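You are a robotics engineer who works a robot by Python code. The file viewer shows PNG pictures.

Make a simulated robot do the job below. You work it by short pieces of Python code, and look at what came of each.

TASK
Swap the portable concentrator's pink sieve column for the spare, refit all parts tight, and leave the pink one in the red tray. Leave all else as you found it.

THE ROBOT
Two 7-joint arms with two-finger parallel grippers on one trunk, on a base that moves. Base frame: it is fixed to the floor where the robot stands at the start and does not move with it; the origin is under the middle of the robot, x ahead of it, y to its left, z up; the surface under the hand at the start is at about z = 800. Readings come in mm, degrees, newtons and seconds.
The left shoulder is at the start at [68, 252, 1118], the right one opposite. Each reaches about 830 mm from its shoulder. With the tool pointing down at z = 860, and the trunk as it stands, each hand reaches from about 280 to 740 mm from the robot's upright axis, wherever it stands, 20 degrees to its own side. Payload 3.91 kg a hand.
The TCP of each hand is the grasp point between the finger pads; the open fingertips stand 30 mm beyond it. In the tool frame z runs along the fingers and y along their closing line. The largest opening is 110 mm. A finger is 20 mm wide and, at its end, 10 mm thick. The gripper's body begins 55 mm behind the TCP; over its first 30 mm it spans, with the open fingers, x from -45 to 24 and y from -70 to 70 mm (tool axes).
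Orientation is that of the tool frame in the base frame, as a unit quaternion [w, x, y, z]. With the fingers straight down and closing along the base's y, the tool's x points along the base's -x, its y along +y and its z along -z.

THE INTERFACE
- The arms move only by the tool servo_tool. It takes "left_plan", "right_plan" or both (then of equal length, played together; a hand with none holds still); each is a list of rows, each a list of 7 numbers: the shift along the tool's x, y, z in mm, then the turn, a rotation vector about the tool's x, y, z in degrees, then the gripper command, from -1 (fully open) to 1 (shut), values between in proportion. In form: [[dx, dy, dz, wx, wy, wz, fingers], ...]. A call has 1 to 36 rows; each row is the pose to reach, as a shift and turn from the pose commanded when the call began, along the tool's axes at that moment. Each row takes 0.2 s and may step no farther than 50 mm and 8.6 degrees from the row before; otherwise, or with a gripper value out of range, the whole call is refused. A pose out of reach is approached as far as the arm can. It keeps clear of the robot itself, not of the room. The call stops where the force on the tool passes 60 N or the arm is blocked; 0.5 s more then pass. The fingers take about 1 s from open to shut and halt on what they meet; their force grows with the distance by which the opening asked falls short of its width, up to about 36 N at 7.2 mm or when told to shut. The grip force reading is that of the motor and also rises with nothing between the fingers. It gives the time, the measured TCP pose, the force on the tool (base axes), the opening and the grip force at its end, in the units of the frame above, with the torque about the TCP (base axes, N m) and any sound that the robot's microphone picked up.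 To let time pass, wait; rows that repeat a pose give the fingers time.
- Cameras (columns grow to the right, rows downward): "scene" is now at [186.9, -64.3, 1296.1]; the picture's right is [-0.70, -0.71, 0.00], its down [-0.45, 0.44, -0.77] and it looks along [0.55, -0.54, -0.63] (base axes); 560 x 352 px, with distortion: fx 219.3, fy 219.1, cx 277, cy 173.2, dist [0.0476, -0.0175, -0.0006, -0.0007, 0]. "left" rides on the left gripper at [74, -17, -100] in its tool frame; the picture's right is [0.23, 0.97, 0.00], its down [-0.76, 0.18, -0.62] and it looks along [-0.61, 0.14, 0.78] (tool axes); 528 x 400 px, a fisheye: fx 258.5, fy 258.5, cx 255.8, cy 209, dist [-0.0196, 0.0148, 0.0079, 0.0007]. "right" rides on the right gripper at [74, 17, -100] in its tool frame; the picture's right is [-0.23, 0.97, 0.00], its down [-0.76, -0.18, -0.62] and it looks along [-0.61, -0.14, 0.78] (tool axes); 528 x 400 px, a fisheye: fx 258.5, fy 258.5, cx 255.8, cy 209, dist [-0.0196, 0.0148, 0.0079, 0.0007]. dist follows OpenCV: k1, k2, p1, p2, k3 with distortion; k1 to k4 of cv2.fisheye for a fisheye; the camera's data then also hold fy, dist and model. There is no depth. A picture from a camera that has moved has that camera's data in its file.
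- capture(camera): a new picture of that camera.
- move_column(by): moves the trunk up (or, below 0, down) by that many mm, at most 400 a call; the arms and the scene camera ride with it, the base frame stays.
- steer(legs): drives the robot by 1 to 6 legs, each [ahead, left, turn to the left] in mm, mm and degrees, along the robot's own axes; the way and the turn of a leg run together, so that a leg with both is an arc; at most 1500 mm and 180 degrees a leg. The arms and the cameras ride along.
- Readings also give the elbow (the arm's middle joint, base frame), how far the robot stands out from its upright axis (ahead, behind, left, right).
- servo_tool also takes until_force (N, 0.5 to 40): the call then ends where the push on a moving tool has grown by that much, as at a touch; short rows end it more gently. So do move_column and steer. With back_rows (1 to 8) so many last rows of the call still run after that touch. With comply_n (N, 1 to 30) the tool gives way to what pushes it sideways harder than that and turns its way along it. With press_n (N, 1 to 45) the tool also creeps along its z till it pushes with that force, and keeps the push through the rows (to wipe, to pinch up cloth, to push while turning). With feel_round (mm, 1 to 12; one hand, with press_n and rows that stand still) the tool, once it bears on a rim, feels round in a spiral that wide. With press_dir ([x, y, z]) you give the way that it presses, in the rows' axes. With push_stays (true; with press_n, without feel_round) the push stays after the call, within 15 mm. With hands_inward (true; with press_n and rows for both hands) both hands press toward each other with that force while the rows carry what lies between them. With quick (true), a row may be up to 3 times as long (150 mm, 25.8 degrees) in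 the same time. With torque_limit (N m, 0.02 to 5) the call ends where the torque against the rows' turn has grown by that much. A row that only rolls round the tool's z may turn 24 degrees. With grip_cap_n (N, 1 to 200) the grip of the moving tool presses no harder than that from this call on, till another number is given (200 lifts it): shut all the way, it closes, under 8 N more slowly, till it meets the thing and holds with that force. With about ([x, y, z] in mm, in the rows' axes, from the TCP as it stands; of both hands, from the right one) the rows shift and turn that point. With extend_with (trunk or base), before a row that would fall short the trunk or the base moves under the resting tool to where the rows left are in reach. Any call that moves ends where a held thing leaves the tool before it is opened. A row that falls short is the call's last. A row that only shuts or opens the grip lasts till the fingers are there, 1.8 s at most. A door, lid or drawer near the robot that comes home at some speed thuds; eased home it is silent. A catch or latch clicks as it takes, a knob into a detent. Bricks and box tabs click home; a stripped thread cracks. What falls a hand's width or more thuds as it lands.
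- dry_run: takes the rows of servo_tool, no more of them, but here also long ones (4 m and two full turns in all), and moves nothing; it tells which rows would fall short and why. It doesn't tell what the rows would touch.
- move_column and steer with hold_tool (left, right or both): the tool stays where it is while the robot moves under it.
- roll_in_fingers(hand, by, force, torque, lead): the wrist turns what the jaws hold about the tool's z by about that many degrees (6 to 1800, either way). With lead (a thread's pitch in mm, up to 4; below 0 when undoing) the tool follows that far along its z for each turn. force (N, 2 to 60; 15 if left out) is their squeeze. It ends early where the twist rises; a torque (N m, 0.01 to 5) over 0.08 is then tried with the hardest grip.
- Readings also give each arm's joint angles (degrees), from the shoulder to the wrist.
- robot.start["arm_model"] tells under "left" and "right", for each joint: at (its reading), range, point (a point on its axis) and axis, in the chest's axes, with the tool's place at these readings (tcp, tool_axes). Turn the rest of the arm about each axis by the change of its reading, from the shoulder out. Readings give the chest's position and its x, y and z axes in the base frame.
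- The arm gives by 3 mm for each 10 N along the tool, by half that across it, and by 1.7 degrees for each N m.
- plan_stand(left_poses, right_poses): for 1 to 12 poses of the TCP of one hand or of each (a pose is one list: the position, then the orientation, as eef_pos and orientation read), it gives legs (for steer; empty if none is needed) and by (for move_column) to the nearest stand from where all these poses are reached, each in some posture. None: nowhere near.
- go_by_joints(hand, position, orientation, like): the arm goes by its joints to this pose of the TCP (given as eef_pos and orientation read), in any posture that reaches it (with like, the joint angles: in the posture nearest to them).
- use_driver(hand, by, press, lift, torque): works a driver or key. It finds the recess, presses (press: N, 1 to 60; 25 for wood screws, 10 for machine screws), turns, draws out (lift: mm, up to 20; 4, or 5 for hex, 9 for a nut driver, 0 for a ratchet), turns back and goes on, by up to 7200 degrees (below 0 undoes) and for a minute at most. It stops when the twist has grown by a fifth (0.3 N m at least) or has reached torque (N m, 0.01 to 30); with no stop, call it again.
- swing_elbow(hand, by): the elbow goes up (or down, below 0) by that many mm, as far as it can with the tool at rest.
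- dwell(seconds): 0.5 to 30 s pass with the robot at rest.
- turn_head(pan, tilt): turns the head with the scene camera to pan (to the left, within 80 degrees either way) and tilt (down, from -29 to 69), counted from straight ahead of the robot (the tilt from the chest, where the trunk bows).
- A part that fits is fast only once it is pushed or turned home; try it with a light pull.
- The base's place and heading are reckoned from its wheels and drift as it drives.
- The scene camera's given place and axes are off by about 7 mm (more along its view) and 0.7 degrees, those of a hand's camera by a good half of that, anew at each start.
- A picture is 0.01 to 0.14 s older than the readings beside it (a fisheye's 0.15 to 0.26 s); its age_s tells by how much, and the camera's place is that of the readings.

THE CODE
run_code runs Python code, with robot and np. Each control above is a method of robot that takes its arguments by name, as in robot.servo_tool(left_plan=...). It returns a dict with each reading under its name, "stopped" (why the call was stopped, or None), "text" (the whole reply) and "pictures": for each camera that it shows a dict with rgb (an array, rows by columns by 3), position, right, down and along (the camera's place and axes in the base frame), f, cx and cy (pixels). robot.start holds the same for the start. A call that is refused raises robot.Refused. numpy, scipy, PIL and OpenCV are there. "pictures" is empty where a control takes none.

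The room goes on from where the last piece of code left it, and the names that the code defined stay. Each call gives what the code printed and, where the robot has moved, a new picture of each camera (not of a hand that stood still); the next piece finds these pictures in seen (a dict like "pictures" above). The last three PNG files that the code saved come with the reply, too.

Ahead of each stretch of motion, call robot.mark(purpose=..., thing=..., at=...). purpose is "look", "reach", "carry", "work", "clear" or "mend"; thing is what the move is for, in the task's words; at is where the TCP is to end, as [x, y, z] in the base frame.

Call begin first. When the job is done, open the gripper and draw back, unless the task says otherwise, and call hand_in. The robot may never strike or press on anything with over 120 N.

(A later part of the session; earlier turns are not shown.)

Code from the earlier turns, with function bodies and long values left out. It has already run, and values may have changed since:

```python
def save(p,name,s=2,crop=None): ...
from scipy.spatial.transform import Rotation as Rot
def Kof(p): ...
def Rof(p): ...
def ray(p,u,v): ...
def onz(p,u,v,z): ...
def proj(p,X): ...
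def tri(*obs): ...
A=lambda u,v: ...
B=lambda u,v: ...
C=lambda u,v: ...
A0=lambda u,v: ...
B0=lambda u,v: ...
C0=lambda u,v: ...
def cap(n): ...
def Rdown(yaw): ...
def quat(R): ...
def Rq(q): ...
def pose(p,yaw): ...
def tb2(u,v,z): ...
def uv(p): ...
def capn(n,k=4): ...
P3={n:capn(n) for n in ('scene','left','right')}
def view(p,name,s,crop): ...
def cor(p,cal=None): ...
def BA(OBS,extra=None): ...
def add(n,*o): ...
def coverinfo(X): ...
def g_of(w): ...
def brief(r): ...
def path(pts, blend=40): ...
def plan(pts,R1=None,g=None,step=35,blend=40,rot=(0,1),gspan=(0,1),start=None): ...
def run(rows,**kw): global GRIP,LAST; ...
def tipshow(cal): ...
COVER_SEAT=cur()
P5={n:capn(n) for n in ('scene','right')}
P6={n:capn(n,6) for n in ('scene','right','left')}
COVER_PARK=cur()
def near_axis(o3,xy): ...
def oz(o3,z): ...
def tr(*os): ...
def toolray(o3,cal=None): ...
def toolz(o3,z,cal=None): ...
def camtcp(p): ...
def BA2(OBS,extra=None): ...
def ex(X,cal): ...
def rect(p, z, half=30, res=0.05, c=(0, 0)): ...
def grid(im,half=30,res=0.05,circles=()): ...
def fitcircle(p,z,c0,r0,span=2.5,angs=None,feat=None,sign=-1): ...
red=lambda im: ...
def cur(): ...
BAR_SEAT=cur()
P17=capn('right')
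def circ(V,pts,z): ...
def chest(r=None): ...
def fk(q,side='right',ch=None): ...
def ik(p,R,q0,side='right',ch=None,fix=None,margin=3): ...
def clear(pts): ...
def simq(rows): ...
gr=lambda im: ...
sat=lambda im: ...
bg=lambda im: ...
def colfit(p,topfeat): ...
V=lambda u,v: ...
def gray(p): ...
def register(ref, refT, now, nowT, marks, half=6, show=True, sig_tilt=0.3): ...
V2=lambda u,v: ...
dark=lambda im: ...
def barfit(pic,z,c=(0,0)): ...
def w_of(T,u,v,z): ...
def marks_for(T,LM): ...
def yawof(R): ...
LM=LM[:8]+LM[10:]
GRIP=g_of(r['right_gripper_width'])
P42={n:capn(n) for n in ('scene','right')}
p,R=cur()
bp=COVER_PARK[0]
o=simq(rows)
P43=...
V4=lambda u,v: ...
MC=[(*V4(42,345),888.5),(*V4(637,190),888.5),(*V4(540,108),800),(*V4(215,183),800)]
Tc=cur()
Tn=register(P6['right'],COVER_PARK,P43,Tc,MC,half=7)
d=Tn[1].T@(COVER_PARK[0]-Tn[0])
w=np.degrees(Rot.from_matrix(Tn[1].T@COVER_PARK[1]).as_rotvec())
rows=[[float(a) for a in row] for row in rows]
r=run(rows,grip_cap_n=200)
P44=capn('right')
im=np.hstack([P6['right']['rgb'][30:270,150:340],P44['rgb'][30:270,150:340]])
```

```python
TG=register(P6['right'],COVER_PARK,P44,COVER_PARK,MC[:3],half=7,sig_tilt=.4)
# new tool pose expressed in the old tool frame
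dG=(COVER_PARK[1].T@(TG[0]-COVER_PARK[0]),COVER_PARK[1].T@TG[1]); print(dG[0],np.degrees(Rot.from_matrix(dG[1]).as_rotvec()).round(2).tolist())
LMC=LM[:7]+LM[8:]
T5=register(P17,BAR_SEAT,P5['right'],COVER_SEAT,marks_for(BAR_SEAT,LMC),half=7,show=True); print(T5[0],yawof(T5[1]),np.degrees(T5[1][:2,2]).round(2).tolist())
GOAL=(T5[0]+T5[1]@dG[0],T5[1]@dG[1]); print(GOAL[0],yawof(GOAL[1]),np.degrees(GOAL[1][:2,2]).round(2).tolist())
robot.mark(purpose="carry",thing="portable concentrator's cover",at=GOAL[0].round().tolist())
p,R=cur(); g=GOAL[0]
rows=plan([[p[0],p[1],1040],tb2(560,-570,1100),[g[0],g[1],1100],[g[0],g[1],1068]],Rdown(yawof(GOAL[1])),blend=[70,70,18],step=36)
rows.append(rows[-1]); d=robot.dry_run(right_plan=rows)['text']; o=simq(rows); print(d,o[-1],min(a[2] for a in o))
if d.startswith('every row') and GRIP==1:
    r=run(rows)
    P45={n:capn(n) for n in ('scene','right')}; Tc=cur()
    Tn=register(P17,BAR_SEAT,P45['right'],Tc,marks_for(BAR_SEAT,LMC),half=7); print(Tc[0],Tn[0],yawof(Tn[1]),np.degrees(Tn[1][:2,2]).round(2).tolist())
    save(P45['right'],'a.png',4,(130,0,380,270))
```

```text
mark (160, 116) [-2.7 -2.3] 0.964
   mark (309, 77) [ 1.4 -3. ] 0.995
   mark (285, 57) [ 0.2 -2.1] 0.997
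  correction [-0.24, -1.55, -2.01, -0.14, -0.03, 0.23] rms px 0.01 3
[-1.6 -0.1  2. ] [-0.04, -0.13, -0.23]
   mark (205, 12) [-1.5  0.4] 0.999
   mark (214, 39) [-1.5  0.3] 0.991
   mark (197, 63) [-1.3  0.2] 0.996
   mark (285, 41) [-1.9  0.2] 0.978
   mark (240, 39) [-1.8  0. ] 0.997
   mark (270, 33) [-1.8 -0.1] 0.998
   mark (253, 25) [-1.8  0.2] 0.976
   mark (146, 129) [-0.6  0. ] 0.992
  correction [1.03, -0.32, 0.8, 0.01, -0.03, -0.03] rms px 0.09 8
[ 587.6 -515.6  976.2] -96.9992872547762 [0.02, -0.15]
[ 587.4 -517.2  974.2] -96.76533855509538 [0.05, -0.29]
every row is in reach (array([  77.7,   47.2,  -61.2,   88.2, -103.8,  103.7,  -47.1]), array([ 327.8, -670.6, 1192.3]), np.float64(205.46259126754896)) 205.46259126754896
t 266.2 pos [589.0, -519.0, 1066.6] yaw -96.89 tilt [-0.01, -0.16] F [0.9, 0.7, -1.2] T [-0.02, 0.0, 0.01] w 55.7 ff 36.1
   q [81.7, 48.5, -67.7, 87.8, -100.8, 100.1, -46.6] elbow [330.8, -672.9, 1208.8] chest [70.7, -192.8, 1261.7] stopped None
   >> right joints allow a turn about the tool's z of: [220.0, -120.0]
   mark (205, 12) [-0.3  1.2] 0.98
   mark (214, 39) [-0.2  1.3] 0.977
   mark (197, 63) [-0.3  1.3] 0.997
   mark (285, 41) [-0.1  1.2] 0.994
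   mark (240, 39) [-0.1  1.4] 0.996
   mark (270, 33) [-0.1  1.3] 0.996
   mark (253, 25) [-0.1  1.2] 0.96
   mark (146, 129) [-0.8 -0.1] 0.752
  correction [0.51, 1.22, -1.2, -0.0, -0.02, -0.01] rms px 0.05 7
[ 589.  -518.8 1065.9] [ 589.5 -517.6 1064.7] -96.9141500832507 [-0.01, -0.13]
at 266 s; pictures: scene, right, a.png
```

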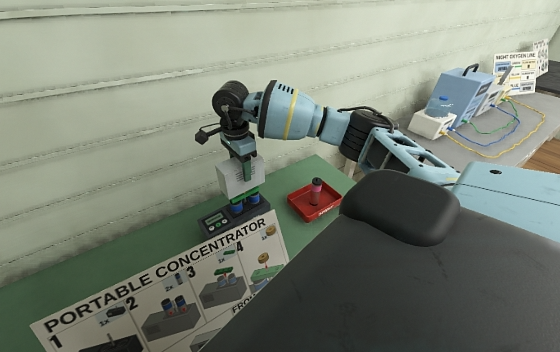

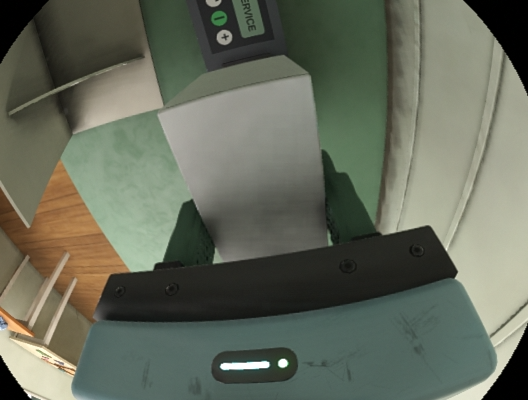

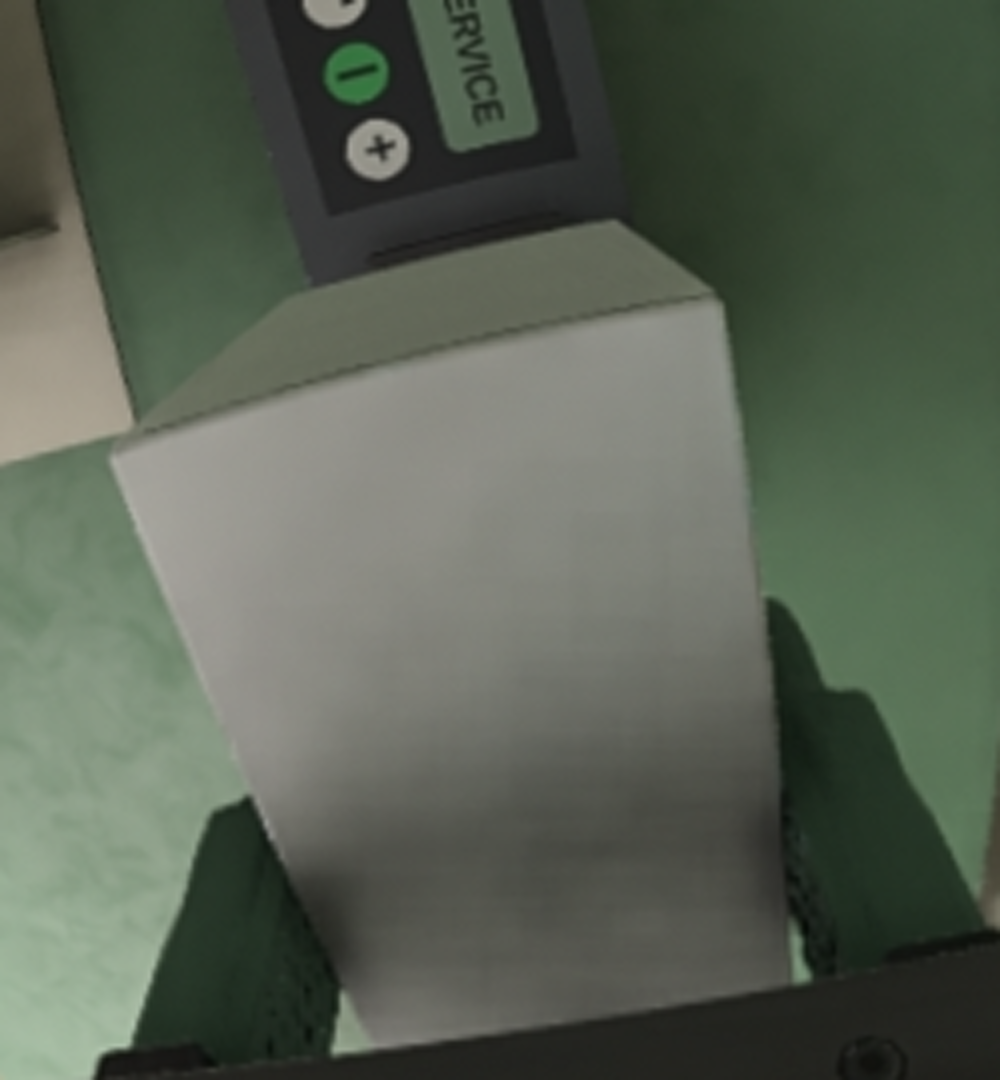

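```python
rows=plan([[g[0],g[1],1050],[g[0],g[1],984]],Rdown(-96.8),start=Tn,step=15,blend=8); rows.append(rows[-1])
r=run(rows)
P46=capn('right'); Tc=cur()
Tn=register(P17,BAR_SEAT,P46,Tc,marks_for(BAR_SEAT,LMC),half=7,show=False); print(Tc[0],Tn[0],yawof(Tn[1]),np.degrees(Tn[1][:2,2]).round(2).tolist())
d=Tn[1].T@((GOAL[0]+GOAL[1]@[0,0,74])-(Tn[0]+Tn[1]@[0,0,74])); w=np.degrees(Rot.from_matrix(Tn[1].T@GOAL[1]).as_rotvec()); print(d,w.round(2).tolist())
```

```text
t 268.1 pos [587.5, -518.4, 984.3] yaw -96.89 tilt [-0.01, -0.16] F [0.3, -0.2, -1.6] T [0.03, 0.01, 0.0] w 55.7 ff 35.7
   q [74.3, 48.1, -70.3, 86.2, -105.2, 91.4, -47.6] elbow [321.1, -671.2, 1174.8] chest [70.8, -192.8, 1261.7] stopped None
   >> right joints allow a turn about the tool's z of: [230.0, -120.0]
  correction [0.12, 0.14, 0.8, 0.09, 0.08, -0.04] rms px 0.09 8
[ 587.5 -518.4  984.4] [ 587.6 -518.3  985.2] -96.92962324505928 [-0.04, -0.01]
[ 0.7 -0.2 11. ] [-0.12, -0.27, -0.16]
at 268 s; pictures: scene, right
```

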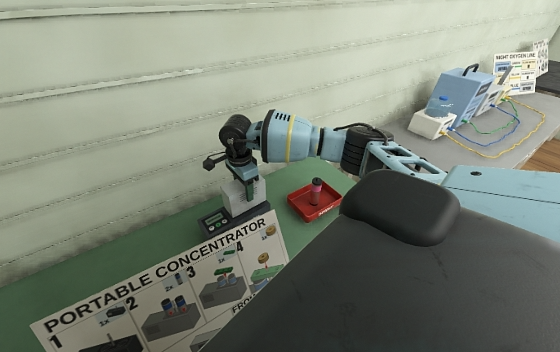

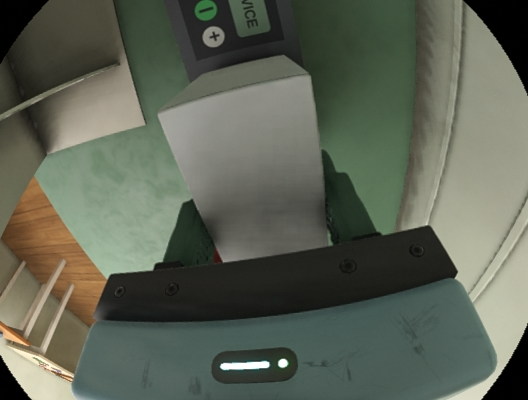

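```python
robot.mark(purpose="work",thing="portable concentrator's cover",at=GOAL[0].round().tolist())
rows=[[.8,-.3,float(z),0,0,0,1] for z in (1.5,3.5,5,6.5,8,9.5,11,12.5,14,15.5,17,18,19,20,21,22,23,24)]
r=run(rows,until_force=25)
P47=capn('right'); Tc=cur()
Tn=register(P17,BAR_SEAT,P47,Tc,marks_for(BAR_SEAT,LMC),half=7,show=False); print(Tc[0],Tn[0],GOAL[0],yawof(Tn[1]),np.degrees(Tn[1][:2,2]).round(2).tolist())
_=register(P6['right'],COVER_PARK,P47,COVER_PARK,MC[:3],half=7,sig_tilt=.4)
im=np.hstack([P5['right']['rgb'][0:270,150:340],P47['rgb'][0:270,150:340]]); save(im,'a.png',4)
```

```text
t 272.4 pos [586.8, -517.6, 974.3] yaw -96.89 tilt [0.08, -0.09] F [-3.6, -2.1, 1.4] T [0.28, -0.05, 0.08] w 55.7 ff 36.1
   q [73.5, 47.8, -70.5, 85.7, -105.8, 90.3, -47.7] elbow [320.9, -669.9, 1167.9] chest [70.4, -192.8, 1261.5] stopped stopped in row 18 (right hand): the force on the tool changed by as much as was asked; the commanded pose now lies on the row's line, as far along as the tool got
   >> right joints allow a turn about the tool's z of: [230.0, -120.0]
   >> heard: snap
   >> stopped in row 18 (right hand): the force on the tool changed by as much as was asked; the commanded pose now lies on the row's line, as far along as the tool got
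  correction [0.37, 0.15, -0.53, 0.05, -0.01, 0.0] rms px 0.07 8
[ 587.1 -517.6  974.3] [ 587.5 -517.4  973.8] [ 587.4 -517.2  974.2] -96.92380329893078 [0.05, -0.04]
   mark (160, 116) [-2.8 -3. ] 0.953
   mark (309, 77) [ 1.6 -2.5] 0.983
   mark (285, 57) [ 0.3 -2.3] 0.994
  correction [0.19, -1.69, -1.76, -0.33, 0.03, 0.69] rms px 0.02 3
at 272 s; pictures: scene, right, a.png
```

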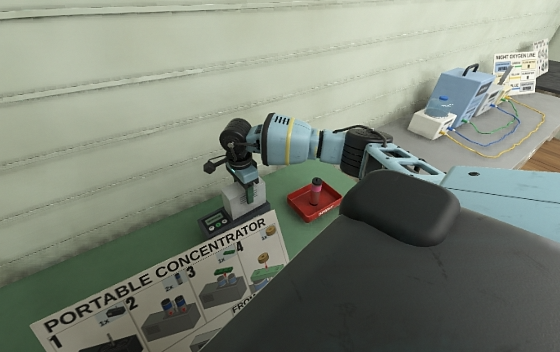

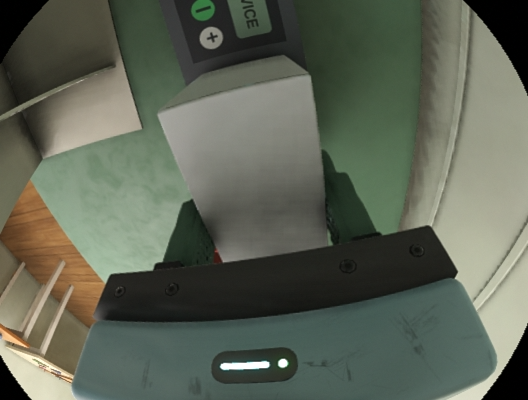

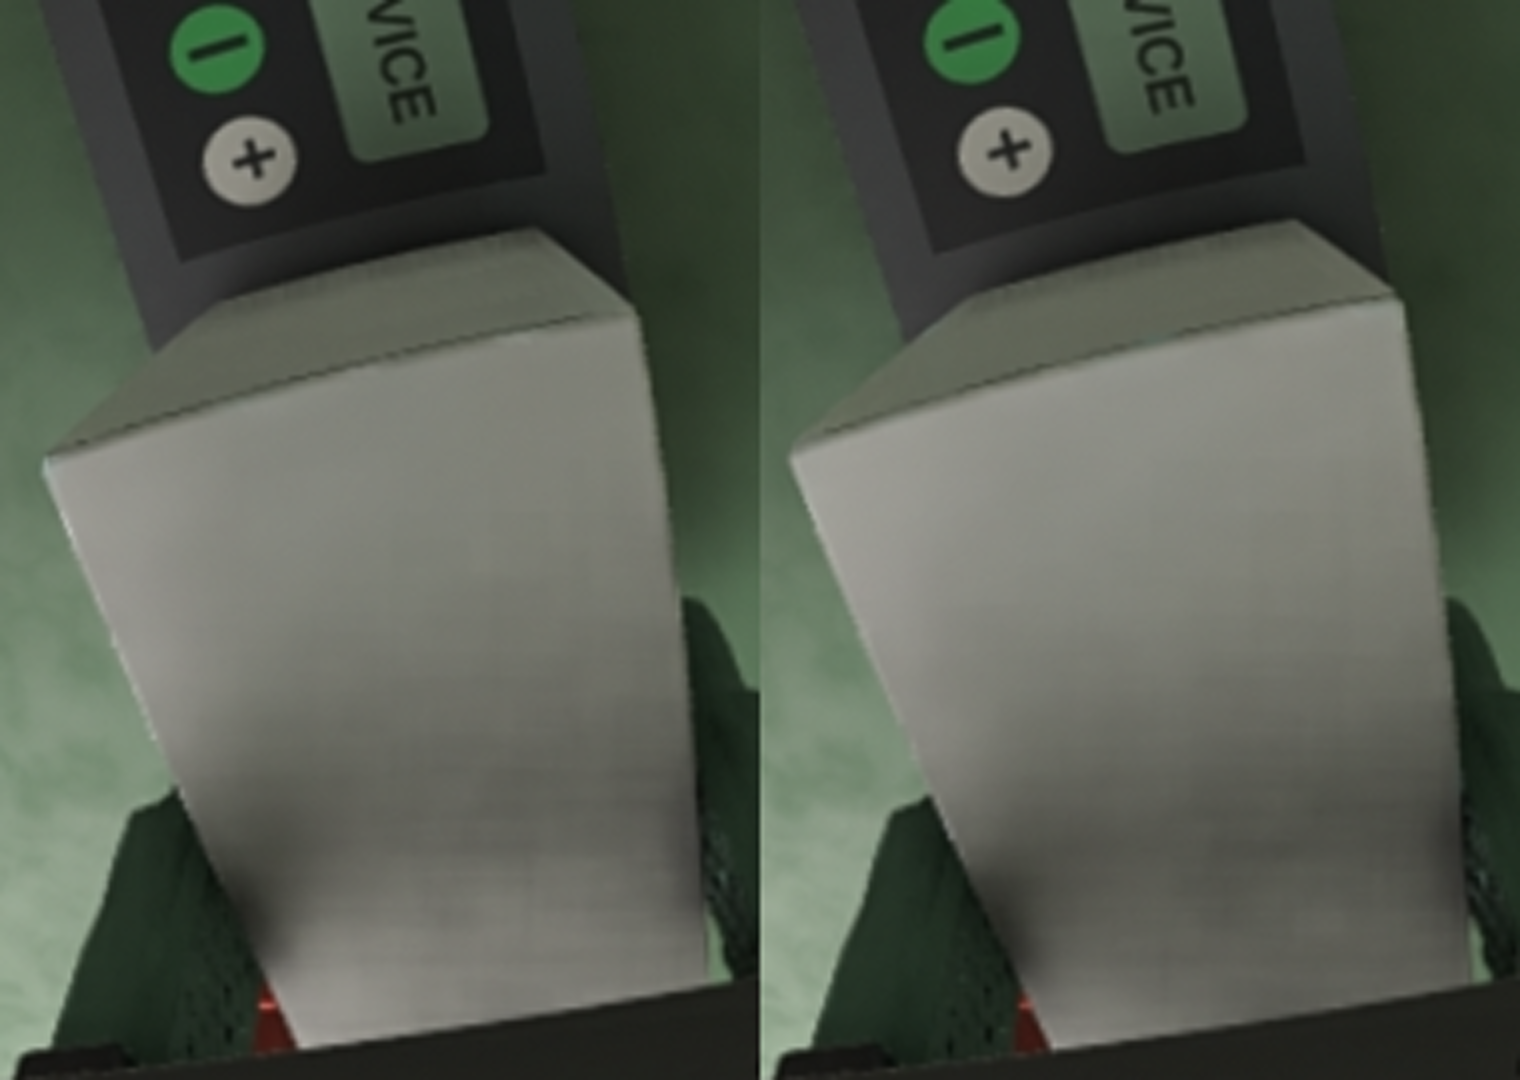

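```python
r=run([[-.3,-.5,-.9,0,0,0,1],[-.3,-.5,-1.8,0,0,0,1],[-.3,-.5,-1.8,0,0,0,1],[-.3,-.5,-1.8,0,0,0,1]])
P48=capn('right'); Tc=cur()
Tn=register(P17,BAR_SEAT,P48,Tc,marks_for(BAR_SEAT,LMC),half=7,show=False); print(Tc[0],Tn[0],GOAL[0])
```

```text
t 273.2 pos [586.8, -517.7, 974.3] yaw -96.89 tilt [0.08, -0.09] F [1.7, -2.3, -3.8] T [0.08, -0.14, 0.09] w 55.7 ff 36.0
   q [73.4, 47.9, -70.5, 86.0, -105.8, 90.3, -47.6] elbow [319.9, -671.7, 1170.3] chest [71.2, -193.1, 1261.7] stopped None
   >> right_mean force: [1.83, -1.61, -4.17]
   >> right joints allow a turn about the tool's z of: [230.0, -120.0]
  correction [0.38, 0.26, -0.53, 0.0, -0.0, -0.02] rms px 0.08 8
[ 587.1 -517.6  974.3] [ 587.5 -517.4  973.8] [ 587.4 -517.2  974.2]
at 273 s; pictures: scene
```

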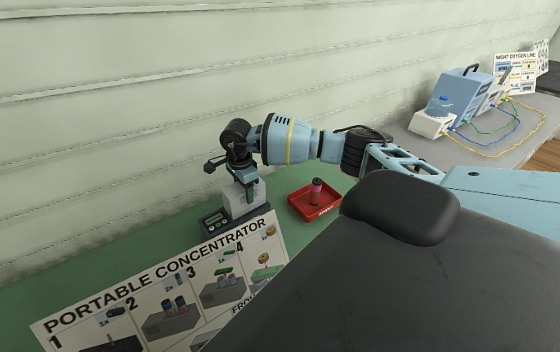

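```python
robot.mark(purpose="clear",thing="portable concentrator's cover",at=[500,-600,1150])
r=run([[0,0,0,0,0,0,g_of(84)]])
p,R=cur()
rows=plan([[p[0],p[1],1100],[500,-600,1150]],g=-1,blend=50,step=34,gspan=(0,.6))
d=robot.dry_run(right_plan=rows)['text']; o=simq(rows); print(d,o[-1],min(a[2] for a in o))
if d.startswith('every row'): r=run(rows)
P49={n:capn(n) for n in ('scene','left','right')}
im=np.vstack([P3['scene']['rgb'][145:290,120:360],P49['scene']['rgb'][145:290,120:360]]); save(im,'a.png',4)
im=np.vstack([P3['left']['rgb'][20:190,0:270],P49['left']['rgb'][20:190,0:270]]); save(im,'b.png',3)
```

```text
t 274.0 pos [586.2, -516.4, 976.0] yaw -96.89 tilt [0.16, -0.01] F [-0.3, -0.6, 0.3] T [-0.01, 0.0, 0.01] w 83.9 ff 0.1
   q [73.5, 47.9, -70.5, 86.1, -105.7, 90.4, -47.5] elbow [319.9, -671.7, 1170.3] chest [70.8, -192.9, 1261.7] stopped None
   >> right_mean force: [0.77, -0.45, -1.3]
   >> right joints allow a turn about the tool's z of: [230.0, -120.0]
every row is in reach (array([ 85.4,  67.5, -61.2, 103.4, -90.3, 108.4, -48.2]), array([ 243.4, -741.9, 1242.6]), np.float64(298.7033497443431)) 166.19864160090782
t 276.6 pos [500.4, -599.2, 1151.2] yaw -96.97 tilt [-0.16, 0.01] F [-0.3, 0.0, -0.3] T [0.03, -0.01, 0.01] w 109.5 ff 0.0
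   q [88.2, 67.8, -65.0, 102.9, -89.4, 107.3, -48.4] elbow [240.5, -742.9, 1249.2] chest [70.8, -191.3, 1263.5] stopped None
   >> right joints allow a turn about the tool's z of: [220.0, -120.0]
at 277 s; pictures: scene, right, a.png, b.png
```

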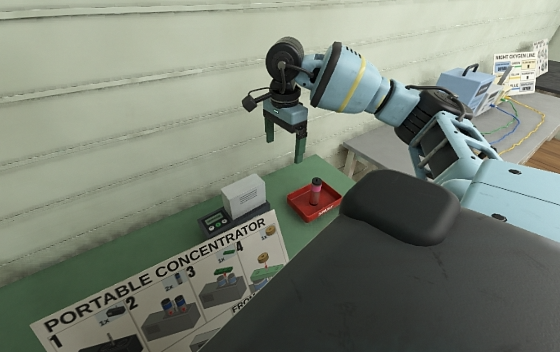

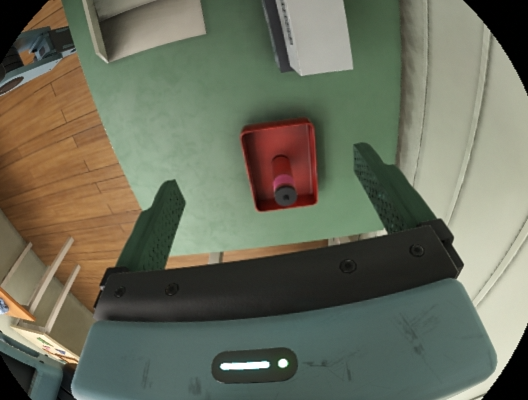

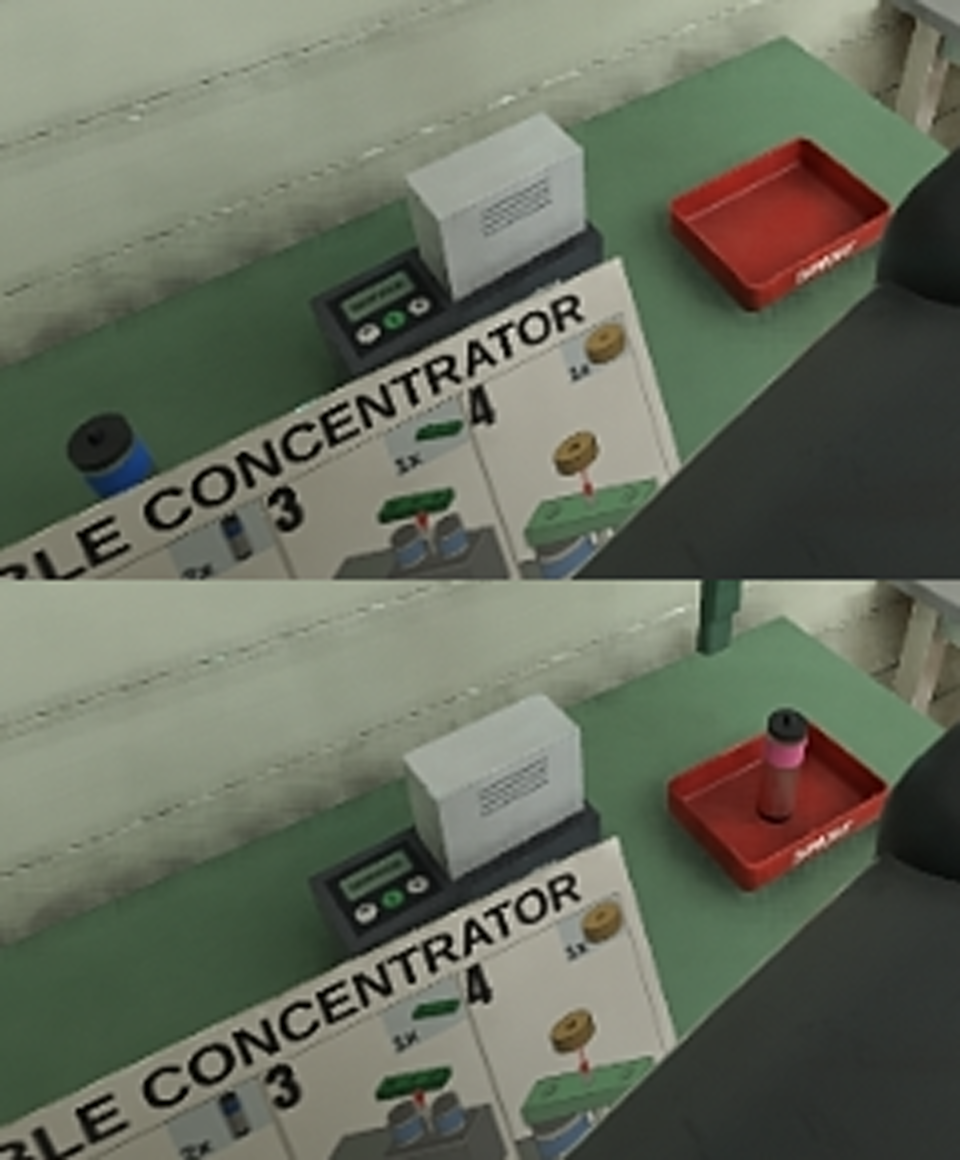

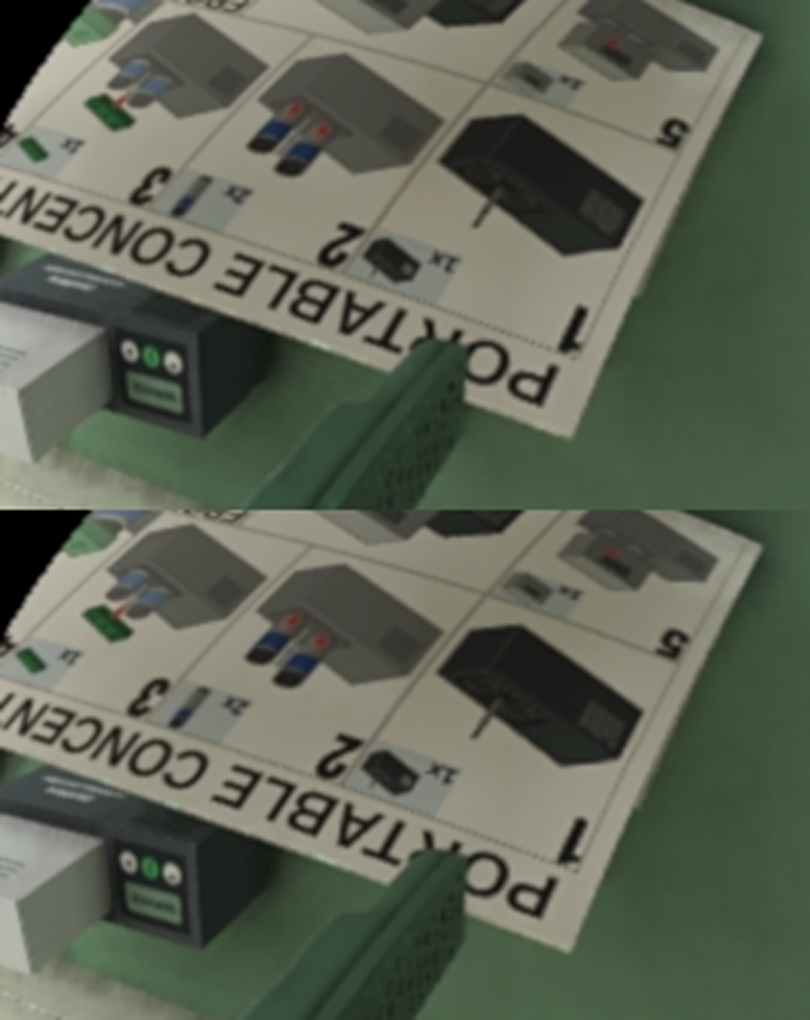

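Request:
hand_in()

```text
Handed in.
```

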